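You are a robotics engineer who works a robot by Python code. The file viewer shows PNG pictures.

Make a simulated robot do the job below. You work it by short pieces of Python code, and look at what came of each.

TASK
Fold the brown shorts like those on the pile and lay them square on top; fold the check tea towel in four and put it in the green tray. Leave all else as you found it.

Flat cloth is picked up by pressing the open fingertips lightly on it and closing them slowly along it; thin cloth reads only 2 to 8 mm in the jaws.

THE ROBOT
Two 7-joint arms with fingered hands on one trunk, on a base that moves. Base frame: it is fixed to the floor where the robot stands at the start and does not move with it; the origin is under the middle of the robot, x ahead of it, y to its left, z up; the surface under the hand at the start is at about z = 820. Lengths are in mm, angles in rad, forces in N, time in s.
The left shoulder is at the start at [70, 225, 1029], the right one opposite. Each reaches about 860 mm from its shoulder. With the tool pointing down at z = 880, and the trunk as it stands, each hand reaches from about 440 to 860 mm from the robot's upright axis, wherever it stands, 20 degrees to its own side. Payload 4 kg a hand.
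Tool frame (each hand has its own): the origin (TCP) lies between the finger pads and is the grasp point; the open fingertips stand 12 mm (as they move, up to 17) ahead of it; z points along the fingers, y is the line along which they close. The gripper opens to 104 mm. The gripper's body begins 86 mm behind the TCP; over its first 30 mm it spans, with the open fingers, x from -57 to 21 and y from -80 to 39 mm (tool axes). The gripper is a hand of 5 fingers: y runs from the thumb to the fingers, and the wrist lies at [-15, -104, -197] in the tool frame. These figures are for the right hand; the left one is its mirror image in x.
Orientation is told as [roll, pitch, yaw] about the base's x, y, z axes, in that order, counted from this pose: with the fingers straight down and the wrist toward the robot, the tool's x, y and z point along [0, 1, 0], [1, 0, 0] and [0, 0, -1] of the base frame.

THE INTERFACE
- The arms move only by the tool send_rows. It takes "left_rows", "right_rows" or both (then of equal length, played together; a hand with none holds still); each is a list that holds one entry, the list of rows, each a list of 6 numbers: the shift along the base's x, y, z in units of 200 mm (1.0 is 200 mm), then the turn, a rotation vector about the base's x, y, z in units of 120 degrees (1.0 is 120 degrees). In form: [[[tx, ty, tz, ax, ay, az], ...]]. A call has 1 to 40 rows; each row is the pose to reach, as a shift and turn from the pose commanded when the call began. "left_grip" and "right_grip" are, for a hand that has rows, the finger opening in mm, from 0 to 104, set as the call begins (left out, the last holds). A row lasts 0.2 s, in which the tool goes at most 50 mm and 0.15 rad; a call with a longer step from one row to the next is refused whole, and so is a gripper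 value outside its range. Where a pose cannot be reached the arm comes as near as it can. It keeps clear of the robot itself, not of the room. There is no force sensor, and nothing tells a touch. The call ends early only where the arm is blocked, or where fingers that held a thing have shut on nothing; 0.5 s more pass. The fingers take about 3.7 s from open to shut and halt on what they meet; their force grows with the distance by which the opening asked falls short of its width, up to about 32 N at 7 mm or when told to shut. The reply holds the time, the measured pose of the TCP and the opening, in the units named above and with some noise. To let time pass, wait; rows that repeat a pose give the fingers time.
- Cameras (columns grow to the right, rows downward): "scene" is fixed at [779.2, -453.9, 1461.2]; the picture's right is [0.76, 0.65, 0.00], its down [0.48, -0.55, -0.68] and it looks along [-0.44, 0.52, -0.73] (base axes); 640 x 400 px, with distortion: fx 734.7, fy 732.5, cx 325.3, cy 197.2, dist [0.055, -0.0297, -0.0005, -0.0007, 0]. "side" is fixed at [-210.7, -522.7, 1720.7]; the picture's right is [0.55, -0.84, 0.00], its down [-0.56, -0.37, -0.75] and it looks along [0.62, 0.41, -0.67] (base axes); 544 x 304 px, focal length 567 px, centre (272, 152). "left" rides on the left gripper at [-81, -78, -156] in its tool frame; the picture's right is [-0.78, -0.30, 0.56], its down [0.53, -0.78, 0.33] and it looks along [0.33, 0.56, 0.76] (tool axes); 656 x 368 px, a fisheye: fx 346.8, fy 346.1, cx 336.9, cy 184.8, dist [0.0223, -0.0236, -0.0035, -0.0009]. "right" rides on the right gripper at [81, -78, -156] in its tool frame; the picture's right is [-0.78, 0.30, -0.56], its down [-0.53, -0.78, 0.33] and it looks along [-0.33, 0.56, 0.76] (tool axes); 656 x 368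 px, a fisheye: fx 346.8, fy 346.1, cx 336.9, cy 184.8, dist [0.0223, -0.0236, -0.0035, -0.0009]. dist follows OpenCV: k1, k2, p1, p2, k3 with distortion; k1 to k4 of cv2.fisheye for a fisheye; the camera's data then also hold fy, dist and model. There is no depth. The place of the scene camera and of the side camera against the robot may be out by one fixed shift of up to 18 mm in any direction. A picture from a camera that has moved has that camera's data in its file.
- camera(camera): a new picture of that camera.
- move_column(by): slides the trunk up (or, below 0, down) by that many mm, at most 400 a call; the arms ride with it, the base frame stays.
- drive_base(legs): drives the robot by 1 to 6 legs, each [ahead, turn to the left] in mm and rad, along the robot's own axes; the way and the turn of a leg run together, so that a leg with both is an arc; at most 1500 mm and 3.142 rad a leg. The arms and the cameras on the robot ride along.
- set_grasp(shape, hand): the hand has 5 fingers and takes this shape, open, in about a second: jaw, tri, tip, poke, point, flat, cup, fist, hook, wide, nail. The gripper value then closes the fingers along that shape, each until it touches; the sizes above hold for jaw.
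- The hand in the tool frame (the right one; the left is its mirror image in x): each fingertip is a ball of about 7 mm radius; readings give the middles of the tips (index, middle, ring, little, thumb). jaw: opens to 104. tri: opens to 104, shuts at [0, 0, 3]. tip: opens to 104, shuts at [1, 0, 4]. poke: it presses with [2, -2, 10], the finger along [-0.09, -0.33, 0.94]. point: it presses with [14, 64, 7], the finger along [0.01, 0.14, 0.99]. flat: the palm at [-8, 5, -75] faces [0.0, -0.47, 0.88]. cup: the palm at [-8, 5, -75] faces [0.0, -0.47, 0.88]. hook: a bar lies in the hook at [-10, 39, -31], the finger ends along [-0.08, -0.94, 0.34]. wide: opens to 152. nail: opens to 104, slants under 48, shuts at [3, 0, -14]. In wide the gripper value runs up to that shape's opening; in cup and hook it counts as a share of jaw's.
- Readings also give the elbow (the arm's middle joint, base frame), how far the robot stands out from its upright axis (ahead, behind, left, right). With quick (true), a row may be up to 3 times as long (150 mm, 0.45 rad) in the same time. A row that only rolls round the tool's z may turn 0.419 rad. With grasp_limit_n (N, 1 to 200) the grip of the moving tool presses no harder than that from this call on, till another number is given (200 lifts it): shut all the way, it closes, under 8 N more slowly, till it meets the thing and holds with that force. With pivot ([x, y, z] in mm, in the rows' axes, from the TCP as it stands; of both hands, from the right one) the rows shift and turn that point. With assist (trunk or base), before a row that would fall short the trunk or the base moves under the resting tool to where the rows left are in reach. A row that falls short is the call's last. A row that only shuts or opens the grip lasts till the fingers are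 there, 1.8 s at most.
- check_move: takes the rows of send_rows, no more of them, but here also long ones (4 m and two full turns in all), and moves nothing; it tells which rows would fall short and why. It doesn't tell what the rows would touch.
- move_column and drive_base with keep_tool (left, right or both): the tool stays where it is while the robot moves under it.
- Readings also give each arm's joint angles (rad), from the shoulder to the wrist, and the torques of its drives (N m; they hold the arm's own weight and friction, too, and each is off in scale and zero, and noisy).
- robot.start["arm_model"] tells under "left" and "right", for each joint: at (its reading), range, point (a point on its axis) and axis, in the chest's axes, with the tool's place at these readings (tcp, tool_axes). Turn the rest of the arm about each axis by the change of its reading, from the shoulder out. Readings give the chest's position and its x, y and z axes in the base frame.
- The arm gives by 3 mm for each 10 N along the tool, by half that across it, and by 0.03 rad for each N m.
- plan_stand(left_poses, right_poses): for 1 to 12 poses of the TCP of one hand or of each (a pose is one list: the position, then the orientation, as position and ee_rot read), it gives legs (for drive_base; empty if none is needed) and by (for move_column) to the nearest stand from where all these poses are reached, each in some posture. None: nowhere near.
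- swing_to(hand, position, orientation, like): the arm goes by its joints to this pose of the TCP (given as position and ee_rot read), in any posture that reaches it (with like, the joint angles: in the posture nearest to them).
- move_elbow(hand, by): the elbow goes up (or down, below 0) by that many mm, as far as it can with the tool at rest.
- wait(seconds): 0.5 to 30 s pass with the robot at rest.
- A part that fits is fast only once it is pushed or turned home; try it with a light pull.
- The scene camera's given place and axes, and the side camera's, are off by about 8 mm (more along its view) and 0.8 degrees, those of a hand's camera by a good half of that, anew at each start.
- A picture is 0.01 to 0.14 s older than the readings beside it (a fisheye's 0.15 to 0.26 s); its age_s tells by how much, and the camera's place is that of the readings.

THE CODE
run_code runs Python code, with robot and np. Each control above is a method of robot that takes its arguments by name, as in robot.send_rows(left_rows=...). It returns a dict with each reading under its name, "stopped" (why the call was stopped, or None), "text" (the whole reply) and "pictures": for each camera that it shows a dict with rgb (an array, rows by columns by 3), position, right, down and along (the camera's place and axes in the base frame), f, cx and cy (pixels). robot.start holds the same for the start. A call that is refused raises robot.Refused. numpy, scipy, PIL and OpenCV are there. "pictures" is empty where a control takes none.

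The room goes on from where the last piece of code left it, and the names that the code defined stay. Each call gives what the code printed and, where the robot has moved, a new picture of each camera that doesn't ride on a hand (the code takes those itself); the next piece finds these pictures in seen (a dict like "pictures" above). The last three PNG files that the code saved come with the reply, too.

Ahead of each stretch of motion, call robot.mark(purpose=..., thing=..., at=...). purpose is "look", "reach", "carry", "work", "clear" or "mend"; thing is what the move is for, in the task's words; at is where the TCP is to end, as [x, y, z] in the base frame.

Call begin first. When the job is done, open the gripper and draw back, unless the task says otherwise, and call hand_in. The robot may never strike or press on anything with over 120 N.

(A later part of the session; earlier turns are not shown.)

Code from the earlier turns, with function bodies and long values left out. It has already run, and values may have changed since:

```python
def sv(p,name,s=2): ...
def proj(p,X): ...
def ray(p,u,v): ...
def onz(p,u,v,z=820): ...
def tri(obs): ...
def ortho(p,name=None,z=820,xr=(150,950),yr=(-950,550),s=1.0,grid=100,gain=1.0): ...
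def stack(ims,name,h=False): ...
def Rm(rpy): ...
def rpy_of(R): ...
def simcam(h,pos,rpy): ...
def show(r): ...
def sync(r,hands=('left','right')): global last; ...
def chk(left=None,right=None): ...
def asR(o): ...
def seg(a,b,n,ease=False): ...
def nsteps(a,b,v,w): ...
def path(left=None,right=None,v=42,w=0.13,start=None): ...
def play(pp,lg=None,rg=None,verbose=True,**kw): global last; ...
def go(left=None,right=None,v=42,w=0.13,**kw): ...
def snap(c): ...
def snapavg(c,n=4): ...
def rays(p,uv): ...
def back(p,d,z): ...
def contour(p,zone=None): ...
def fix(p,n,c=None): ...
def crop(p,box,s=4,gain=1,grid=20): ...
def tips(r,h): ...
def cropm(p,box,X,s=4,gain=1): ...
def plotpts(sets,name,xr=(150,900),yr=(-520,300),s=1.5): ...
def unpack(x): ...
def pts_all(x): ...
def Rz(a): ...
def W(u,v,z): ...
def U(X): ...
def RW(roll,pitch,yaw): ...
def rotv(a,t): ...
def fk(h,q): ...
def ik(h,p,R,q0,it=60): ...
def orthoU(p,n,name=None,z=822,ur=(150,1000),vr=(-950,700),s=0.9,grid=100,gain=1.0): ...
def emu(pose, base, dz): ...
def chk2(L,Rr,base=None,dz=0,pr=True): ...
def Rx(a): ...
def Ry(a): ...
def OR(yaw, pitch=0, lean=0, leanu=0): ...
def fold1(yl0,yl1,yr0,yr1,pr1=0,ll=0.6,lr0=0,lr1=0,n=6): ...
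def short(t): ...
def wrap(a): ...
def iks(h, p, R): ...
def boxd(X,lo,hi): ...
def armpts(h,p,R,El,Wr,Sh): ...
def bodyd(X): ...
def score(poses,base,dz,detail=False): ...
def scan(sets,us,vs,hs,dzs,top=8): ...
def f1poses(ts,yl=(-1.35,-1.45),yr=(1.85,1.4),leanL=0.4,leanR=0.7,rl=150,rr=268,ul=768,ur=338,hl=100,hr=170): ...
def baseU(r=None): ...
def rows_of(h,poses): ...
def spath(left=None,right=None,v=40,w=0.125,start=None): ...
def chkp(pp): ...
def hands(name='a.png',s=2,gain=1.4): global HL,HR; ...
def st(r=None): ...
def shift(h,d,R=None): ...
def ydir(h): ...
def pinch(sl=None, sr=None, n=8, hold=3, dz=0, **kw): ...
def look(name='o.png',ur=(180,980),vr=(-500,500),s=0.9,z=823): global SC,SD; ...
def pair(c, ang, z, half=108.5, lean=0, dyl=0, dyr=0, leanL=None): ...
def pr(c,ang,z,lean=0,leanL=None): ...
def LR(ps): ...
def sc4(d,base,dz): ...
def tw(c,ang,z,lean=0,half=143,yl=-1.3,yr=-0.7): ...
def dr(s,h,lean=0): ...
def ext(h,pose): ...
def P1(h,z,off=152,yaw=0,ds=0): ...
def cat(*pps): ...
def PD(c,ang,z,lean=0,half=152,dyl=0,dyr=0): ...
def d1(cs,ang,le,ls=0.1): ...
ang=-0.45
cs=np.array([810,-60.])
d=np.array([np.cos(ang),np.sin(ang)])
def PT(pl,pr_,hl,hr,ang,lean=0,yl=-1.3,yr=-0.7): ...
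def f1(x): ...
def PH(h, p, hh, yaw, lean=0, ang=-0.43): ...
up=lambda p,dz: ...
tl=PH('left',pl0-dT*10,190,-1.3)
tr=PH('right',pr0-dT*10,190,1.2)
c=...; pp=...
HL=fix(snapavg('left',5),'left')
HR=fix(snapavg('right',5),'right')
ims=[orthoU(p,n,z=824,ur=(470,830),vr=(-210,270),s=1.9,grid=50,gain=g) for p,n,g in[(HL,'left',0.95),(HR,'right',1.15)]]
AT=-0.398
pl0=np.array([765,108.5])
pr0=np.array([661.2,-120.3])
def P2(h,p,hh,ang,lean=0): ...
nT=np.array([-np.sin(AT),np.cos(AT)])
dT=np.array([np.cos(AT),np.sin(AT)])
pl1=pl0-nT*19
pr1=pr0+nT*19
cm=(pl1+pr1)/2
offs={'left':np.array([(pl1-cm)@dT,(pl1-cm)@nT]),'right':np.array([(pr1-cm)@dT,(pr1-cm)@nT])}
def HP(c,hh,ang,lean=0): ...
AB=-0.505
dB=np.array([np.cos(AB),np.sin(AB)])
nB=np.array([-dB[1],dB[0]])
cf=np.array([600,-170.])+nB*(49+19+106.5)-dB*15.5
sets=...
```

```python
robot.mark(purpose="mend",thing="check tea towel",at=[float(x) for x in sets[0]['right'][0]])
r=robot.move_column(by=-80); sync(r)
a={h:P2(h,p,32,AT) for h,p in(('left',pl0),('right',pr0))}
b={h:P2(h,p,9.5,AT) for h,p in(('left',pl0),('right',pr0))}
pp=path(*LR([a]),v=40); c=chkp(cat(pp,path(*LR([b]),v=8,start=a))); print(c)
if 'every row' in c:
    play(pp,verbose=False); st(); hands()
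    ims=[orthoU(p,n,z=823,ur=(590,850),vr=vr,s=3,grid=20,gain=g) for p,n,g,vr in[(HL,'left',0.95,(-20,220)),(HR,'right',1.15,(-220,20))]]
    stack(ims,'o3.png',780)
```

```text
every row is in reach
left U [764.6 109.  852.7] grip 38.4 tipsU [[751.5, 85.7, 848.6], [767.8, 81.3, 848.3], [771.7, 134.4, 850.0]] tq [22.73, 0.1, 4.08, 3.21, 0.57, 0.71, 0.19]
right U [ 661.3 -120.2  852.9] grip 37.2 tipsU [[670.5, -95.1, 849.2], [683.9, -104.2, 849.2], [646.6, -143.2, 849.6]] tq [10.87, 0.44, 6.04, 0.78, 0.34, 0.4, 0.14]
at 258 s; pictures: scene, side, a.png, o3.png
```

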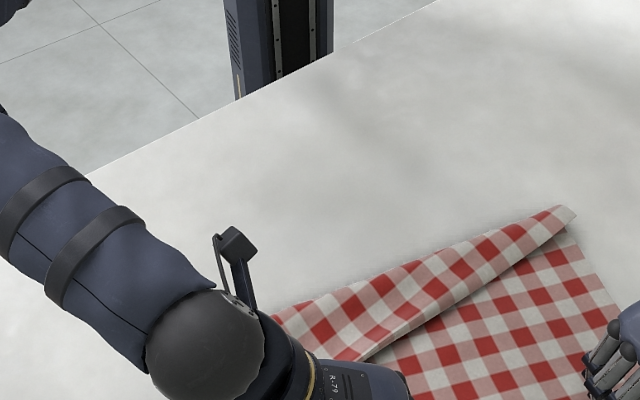

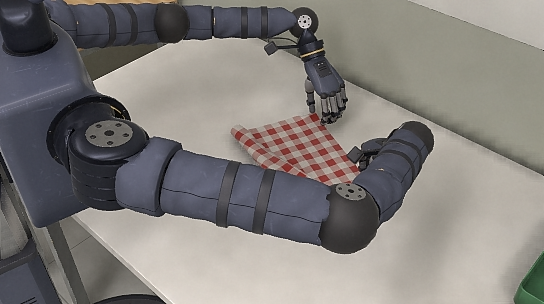

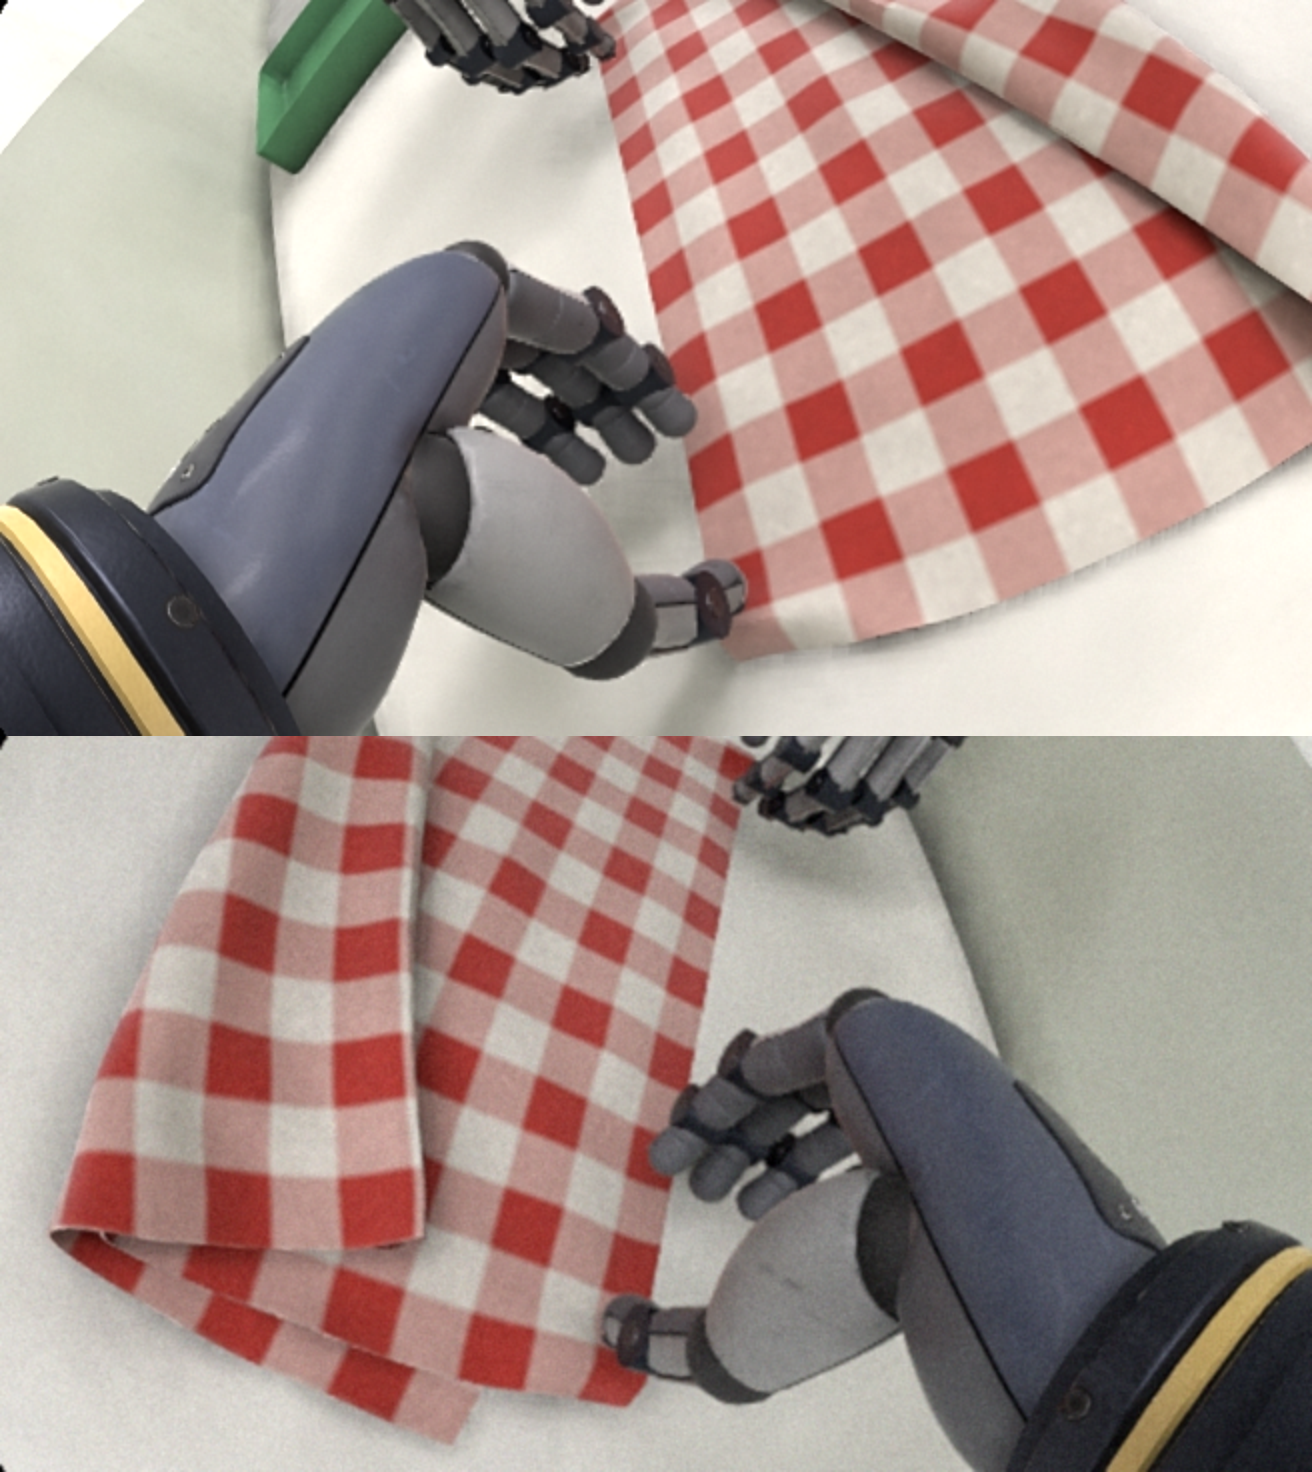

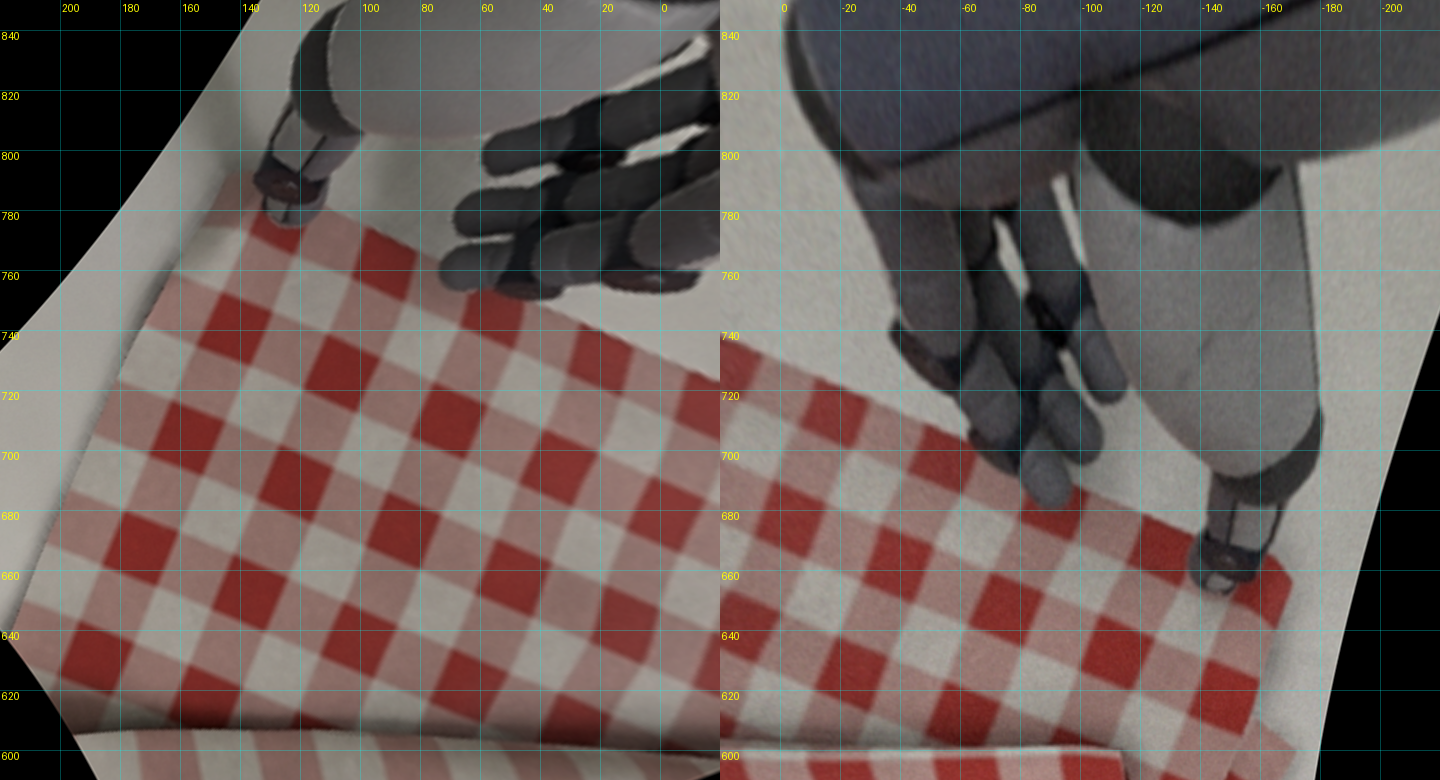

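```python
b={h:P2(h,p,9.2,AT) for h,p in(('left',pl0),('right',pr0))}
play(path(*LR([b]),v=8),verbose=False); st()
pinch(19,19,n=7); st()
t=HP(cm-dT*14,55,AT)
go(*LR([t]),v=16,verbose=False); st()
look(); hands()
```

```text
left U [764.9 108.  833.3] grip 38.4 tipsU [[751.8, 84.6, 829.2], [768.1, 80.3, 828.9], [772.0, 133.3, 830.6]] tq [18.29, 0.36, 1.59, 1.69, -0.19, 0.52, 0.06]
right U [ 661.9 -120.3  833. ] grip 37.7 tipsU [[671.1, -95.2, 829.3], [684.5, -104.3, 829.3], [647.2, -143.3, 829.7]] tq [10.03, 0.68, 4.02, 0.82, 0.07, 0.16, 0.04]
left U [760.   90.2 833.9] grip 0.0 tipsU [[752.5, 88.1, 829.9], [769.3, 84.1, 828.6], [763.1, 100.5, 829.9]] tq [18.18, -0.26, 2.22, 2.13, 0.06, 0.64, 0.05]
right U [ 672.4 -104.   833.3] grip 0.0 tipsU [[667.9, -97.5, 828.9], [681.1, -104.4, 829.7], [669.5, -109.1, 830.3]] tq [9.48, 0.3, 4.82, 0.34, 0.22, 0.05, 0.0]
left U [745.   97.4 876. ] grip 0.0 tipsU [[738.1, 93.5, 870.9], [754.0, 90.7, 870.7], [748.0, 107.7, 872.1]] tq [21.92, -0.73, 5.15, 2.19, 0.61, 0.65, 0.11]
right U [655.5 -97.5 875.7] grip 0.0 tipsU [[650.9, -91.0, 871.4], [664.1, -97.9, 872.0], [652.5, -102.6, 872.7]] tq [10.79, -0.5, 6.52, 0.34, 0.35, 0.32, -0.05]
at 264 s; pictures: scene, side, o.png, a.png
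```

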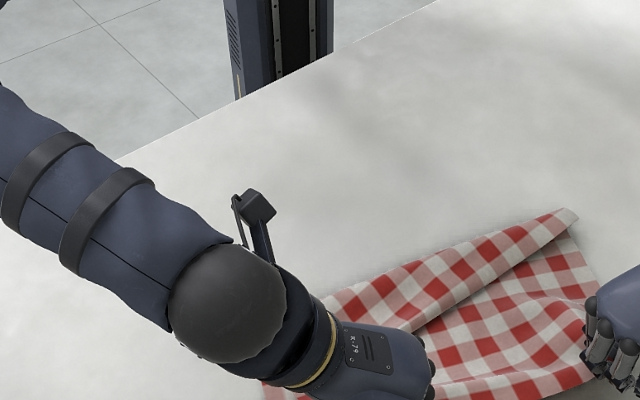

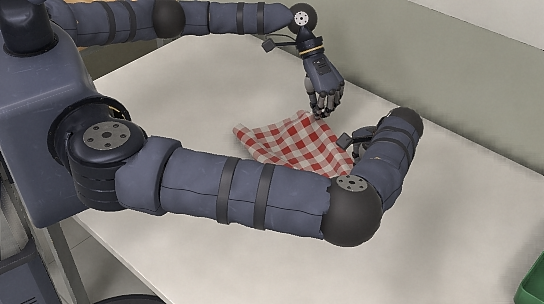

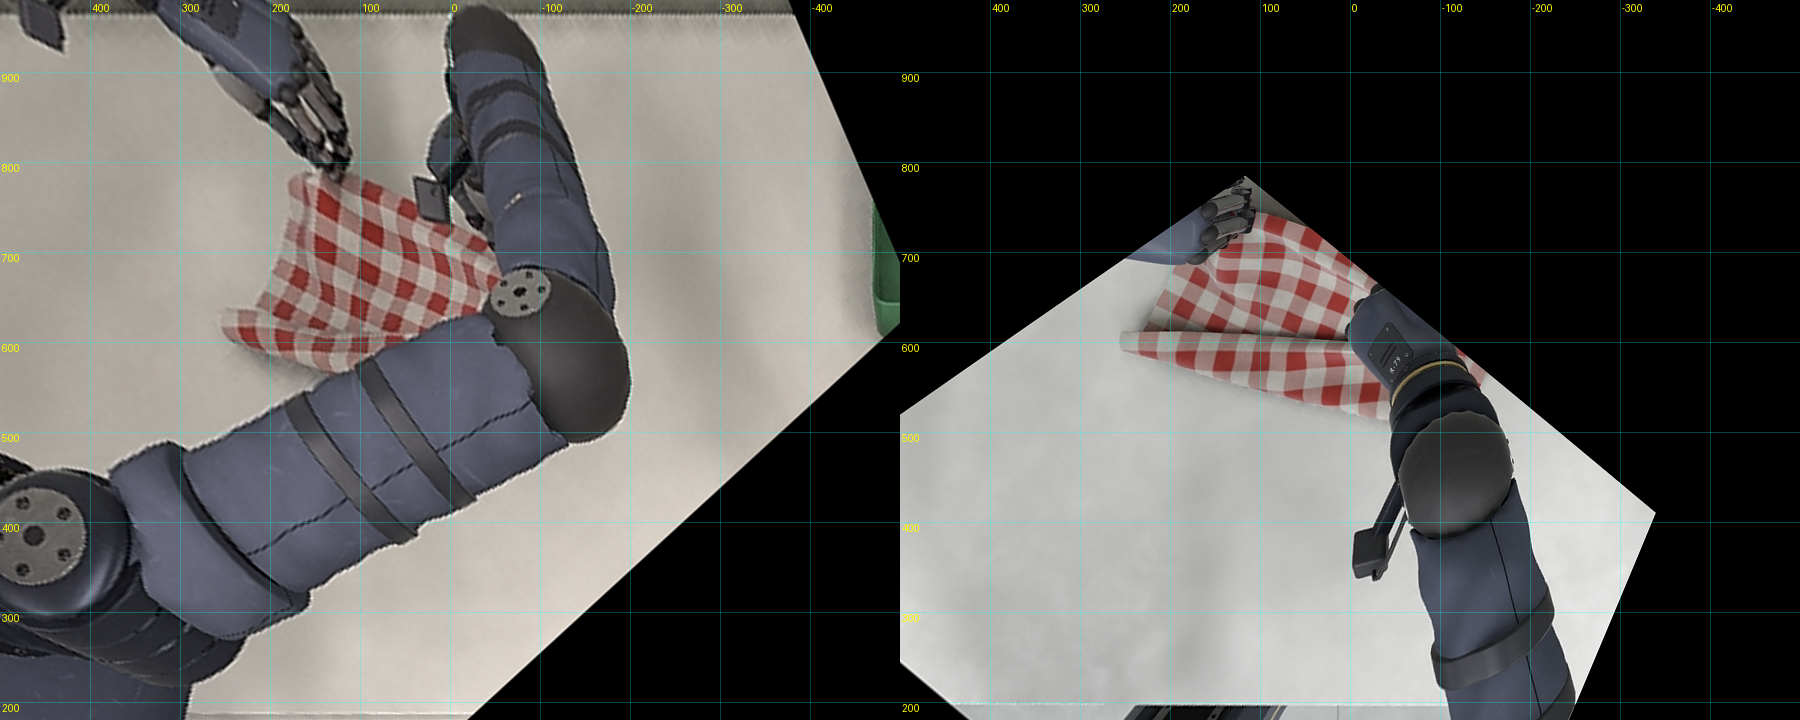

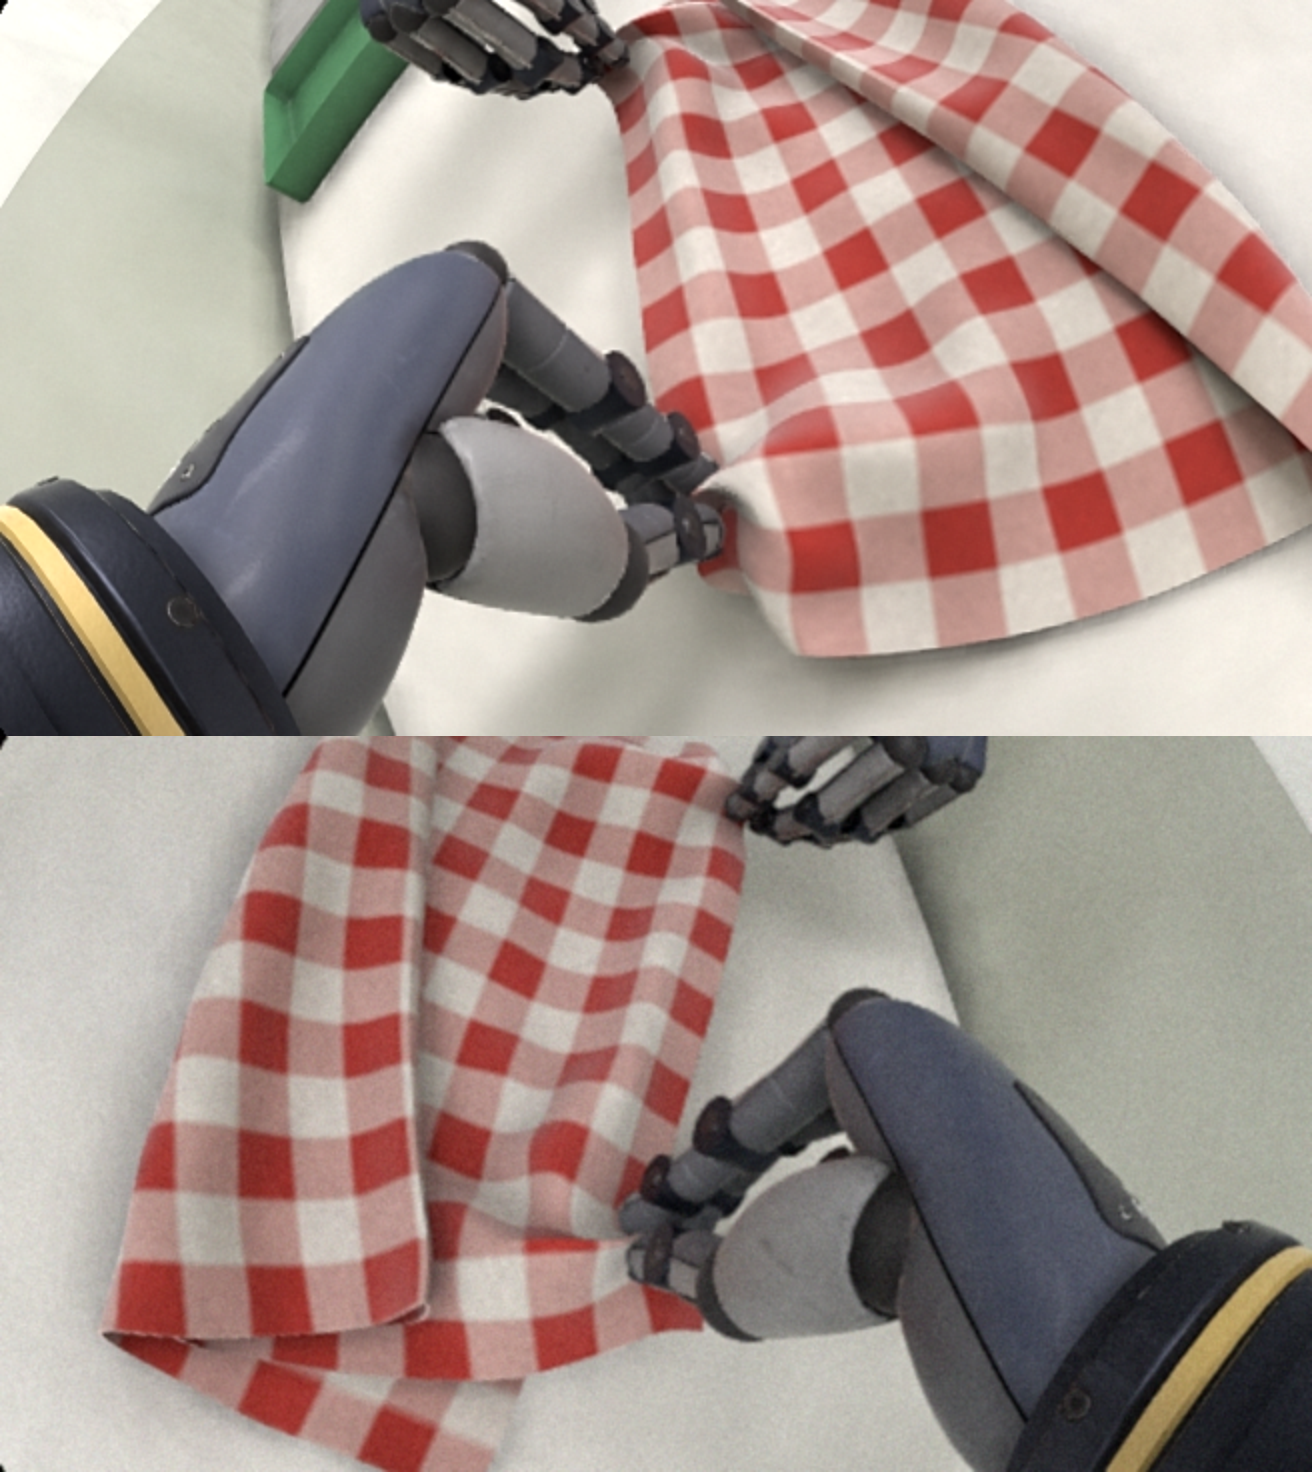

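```python
way=[HP(cf-dB*8+nB*8,110,-0.43),HP(cf-dB*78+nB*3,192,-0.47,-0.05),HP(cf-dB*116,268,AB,-0.1),HP(cf-dB*108,366,AB,-0.15)]
pp=spath(*LR(way),v=32); c=chkp(pp); print(len(pp['left']),c)
if 'every row' in c:
    robot.mark(purpose="mend",thing="check tea towel",at=[float(x) for x in way[-1]['right'][0]])
    play(pp); look(); hands()
```

```text
12 every row is in reach
left [644.6, 24.8, 1186.5] [-0.145, 0.023, -2.124] grip 0.0 q [1.702, 0.29, -1.072, 1.216, 2.023, -1.705, -0.555] elb [653.0, 341.0, 1222.0]
right [506.0, -137.2, 1187.1] [0.147, 0.028, 0.73] grip 0.0 q [2.094, 1.047, -1.567, 1.801, 2.241, -1.384, -0.223] elb [194.0, -337.0, 1262.0]
t 270.8 stopped None base [178.5, 215.5, -0.404] chest [178.5, 212.8, 1171.1]
at 272 s; pictures: scene, side, o.png, a.png
```

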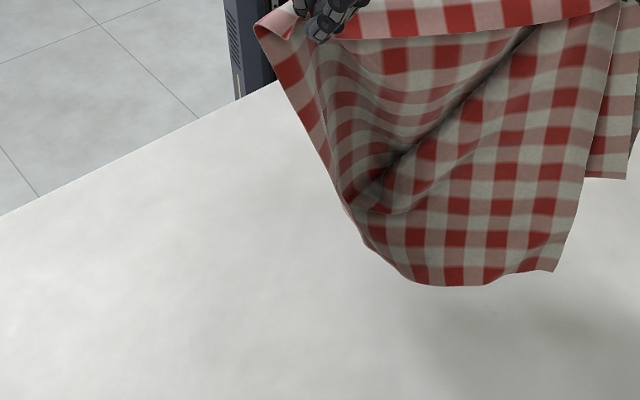

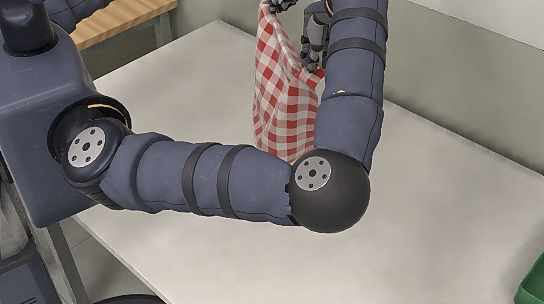

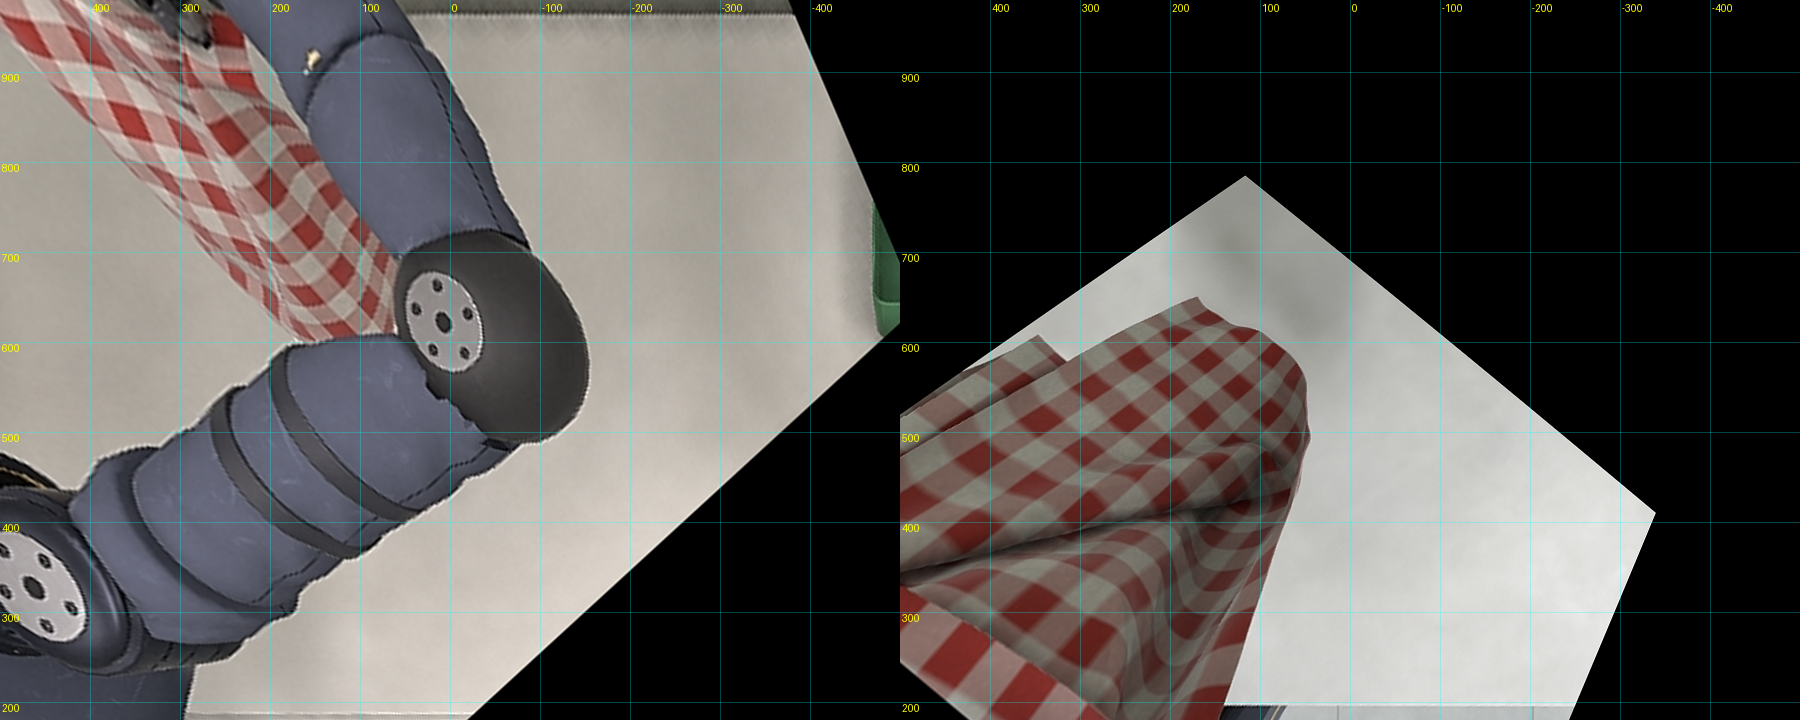

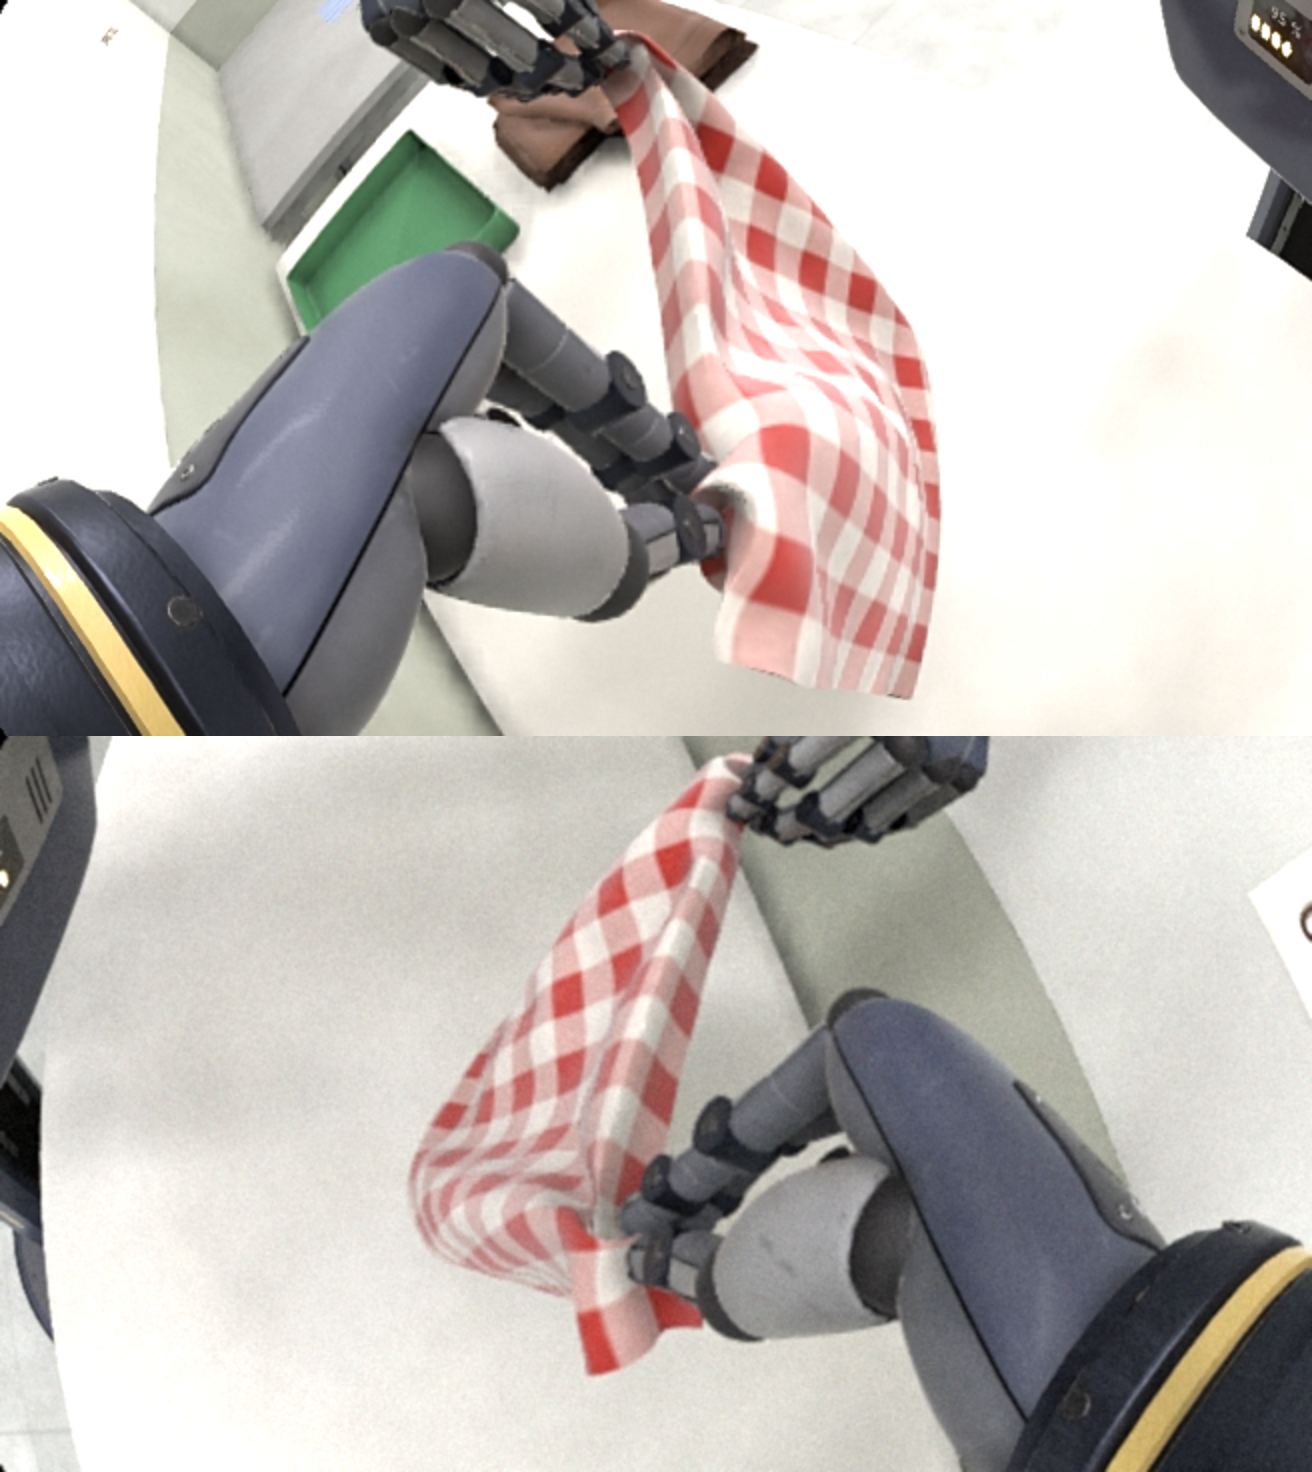

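```python
ce=np.array([716,-18.]); dm=np.array([np.cos(-0.62),np.sin(-0.62)])
way=[HP(ce-dm*285,335,AB,-0.25),HP(ce-dm*245,262,AB,-0.2),HP(ce-dm*130,135,AB,-0.1),HP(ce-dm*22,32,AB,0),HP(ce,20,AB,0)]
print([f1(sc4(s,(139.3,242.8,-0.233),142))[:3] for s in way])
p1=path(*LR(way[:1]),v=30); p2=spath(*LR(way[1:]),v=34,start=way[0])
c=chkp(cat(p1,p2)); print(len(p1['left']),len(p2['left']),c)
SC=fix(snapavg('scene',3),'scene')
crop(SC,(240,0,640,300),s=3.5,gain=1.5,grid=50).save('c1.png')
crop(HL,(320,180,480,360),s=6,gain=0.9,grid=20).save('c2.png')
crop(HR,(300,0,420,100),s=8,gain=1.0,grid=20).save('c3.png')
```

```text
[[61, 99, 61], [56, 112, 56], [96, 96, 112], [61, 61, 126], [-300]]
5 13 every row is in reach
Traceback (most recent call last):
  File "code102", line 7, in <module>
    crop(SC,(240,0,640,300),s=3.5,gain=1.5,grid=50).save('c1.png')
    ~~~~^^^^^^^^^^^^^^^^^^^^^^^^^^^^^^^^^^^^^^^^^^^
  File "code8", line 3, in crop
    I=Image.fromarray(np.clip(p['rgb']*float(gain),0,255).astype(np.uint8)).crop(box); I=I.resize((I.width*s,I.height*s),Image.BICUBIC); D=ImageDraw.Draw(I,'RGBA')
                                                                                         ~~~~~~~~^^^^^^^^^^^^^^^^^^^^^^^^^^^^^^^^^^^^^^
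TypeError: 'float' object cannot be interpreted as an integer
at 276 s; pictures: scene, side
```

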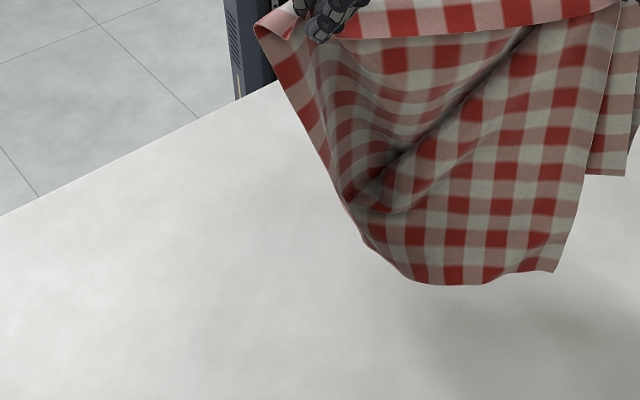

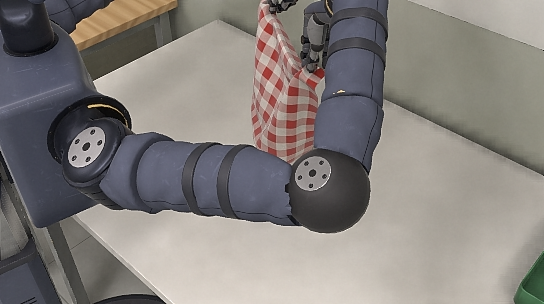

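```python
crop(SC,(240,0,640,300),s=4,gain=1.5,grid=50).save('c1.png')
HL=fix(snapavg('left',4),'left'); HR=fix(snapavg('right',4),'right')
crop(HL,(320,180,480,360),s=6,gain=1.0,grid=20).save('c2.png')
crop(HR,(300,0,420,100),s=8,gain=1.1,grid=20).save('c3.png')
```

```text
at 281 s; pictures: c1.png, c2.png, c3.png
```

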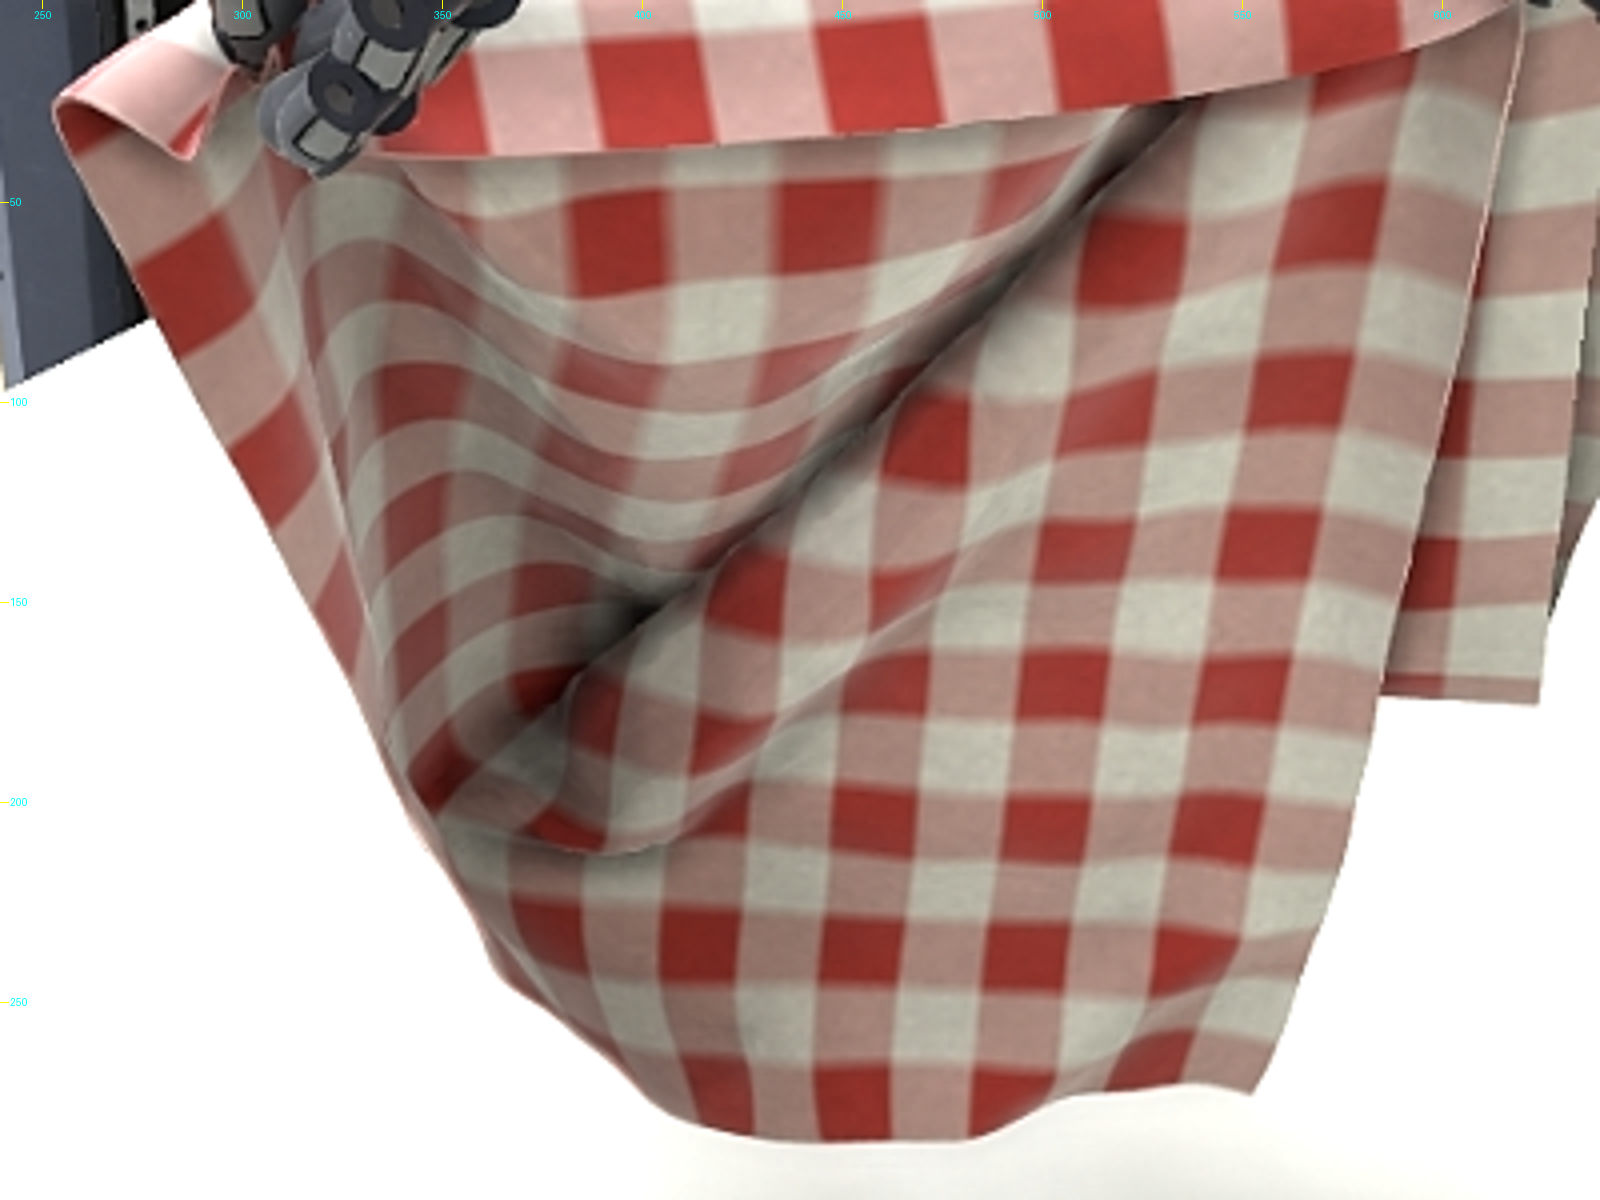

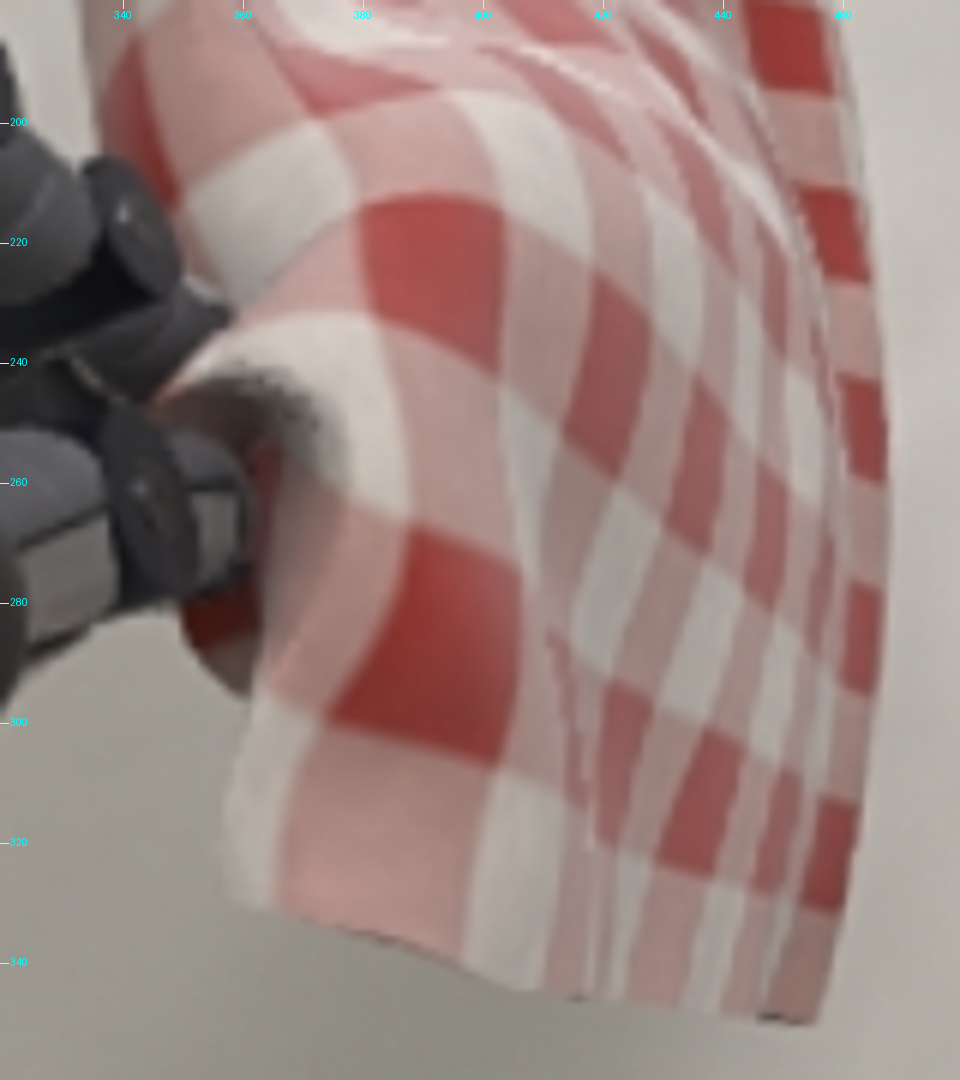

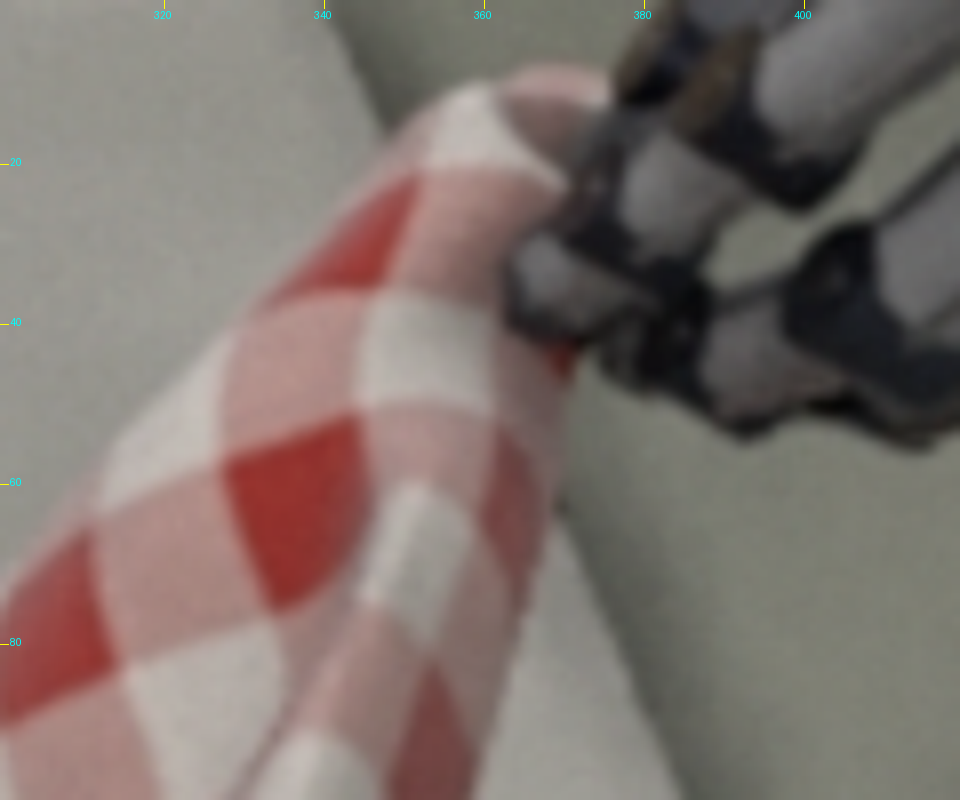

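```python
ce=np.array([698,-6.]); dm=np.array([np.cos(-0.62),np.sin(-0.62)])
way=[HP(ce-dm*272,335,AB,-0.25),HP(ce-dm*240,262,AB,-0.2),HP(ce-dm*130,135,AB,-0.1),HP(ce-dm*22,32,AB,0),HP(ce,20,AB,0)]
p1=spath(*LR(way[:1]),v=28); p2=spath(*LR(way[1:]),v=34,start=way[0])
pp=cat(p1,p2); c=chkp(pp); print(len(pp['left']),c)
if 'every row' in c:
    robot.mark(purpose="mend",thing="check tea towel",at=[float(x) for x in way[-1]['left'][0]])
    play(pp); look(); hands()
```

```text
19 every row is in reach
left [756.6, -44.2, 840.3] [0.002, 0.002, -2.128] grip 0.0 q [1.244, 0.049, -1.199, 0.599, 1.724, -1.299, -1.335] elb [620.0, 268.0, 1072.0]
right [617.8, -205.8, 840.1] [-0.003, 0.005, 0.723] grip 0.0 q [1.468, 0.899, -1.829, 1.517, 1.969, -0.696, -0.756] elb [261.0, -334.0, 1143.0]
t 287.5 stopped None base [178.5, 215.5, -0.404] chest [178.5, 212.7, 1170.8]
at 289 s; pictures: scene, side, o.png, a.png
```

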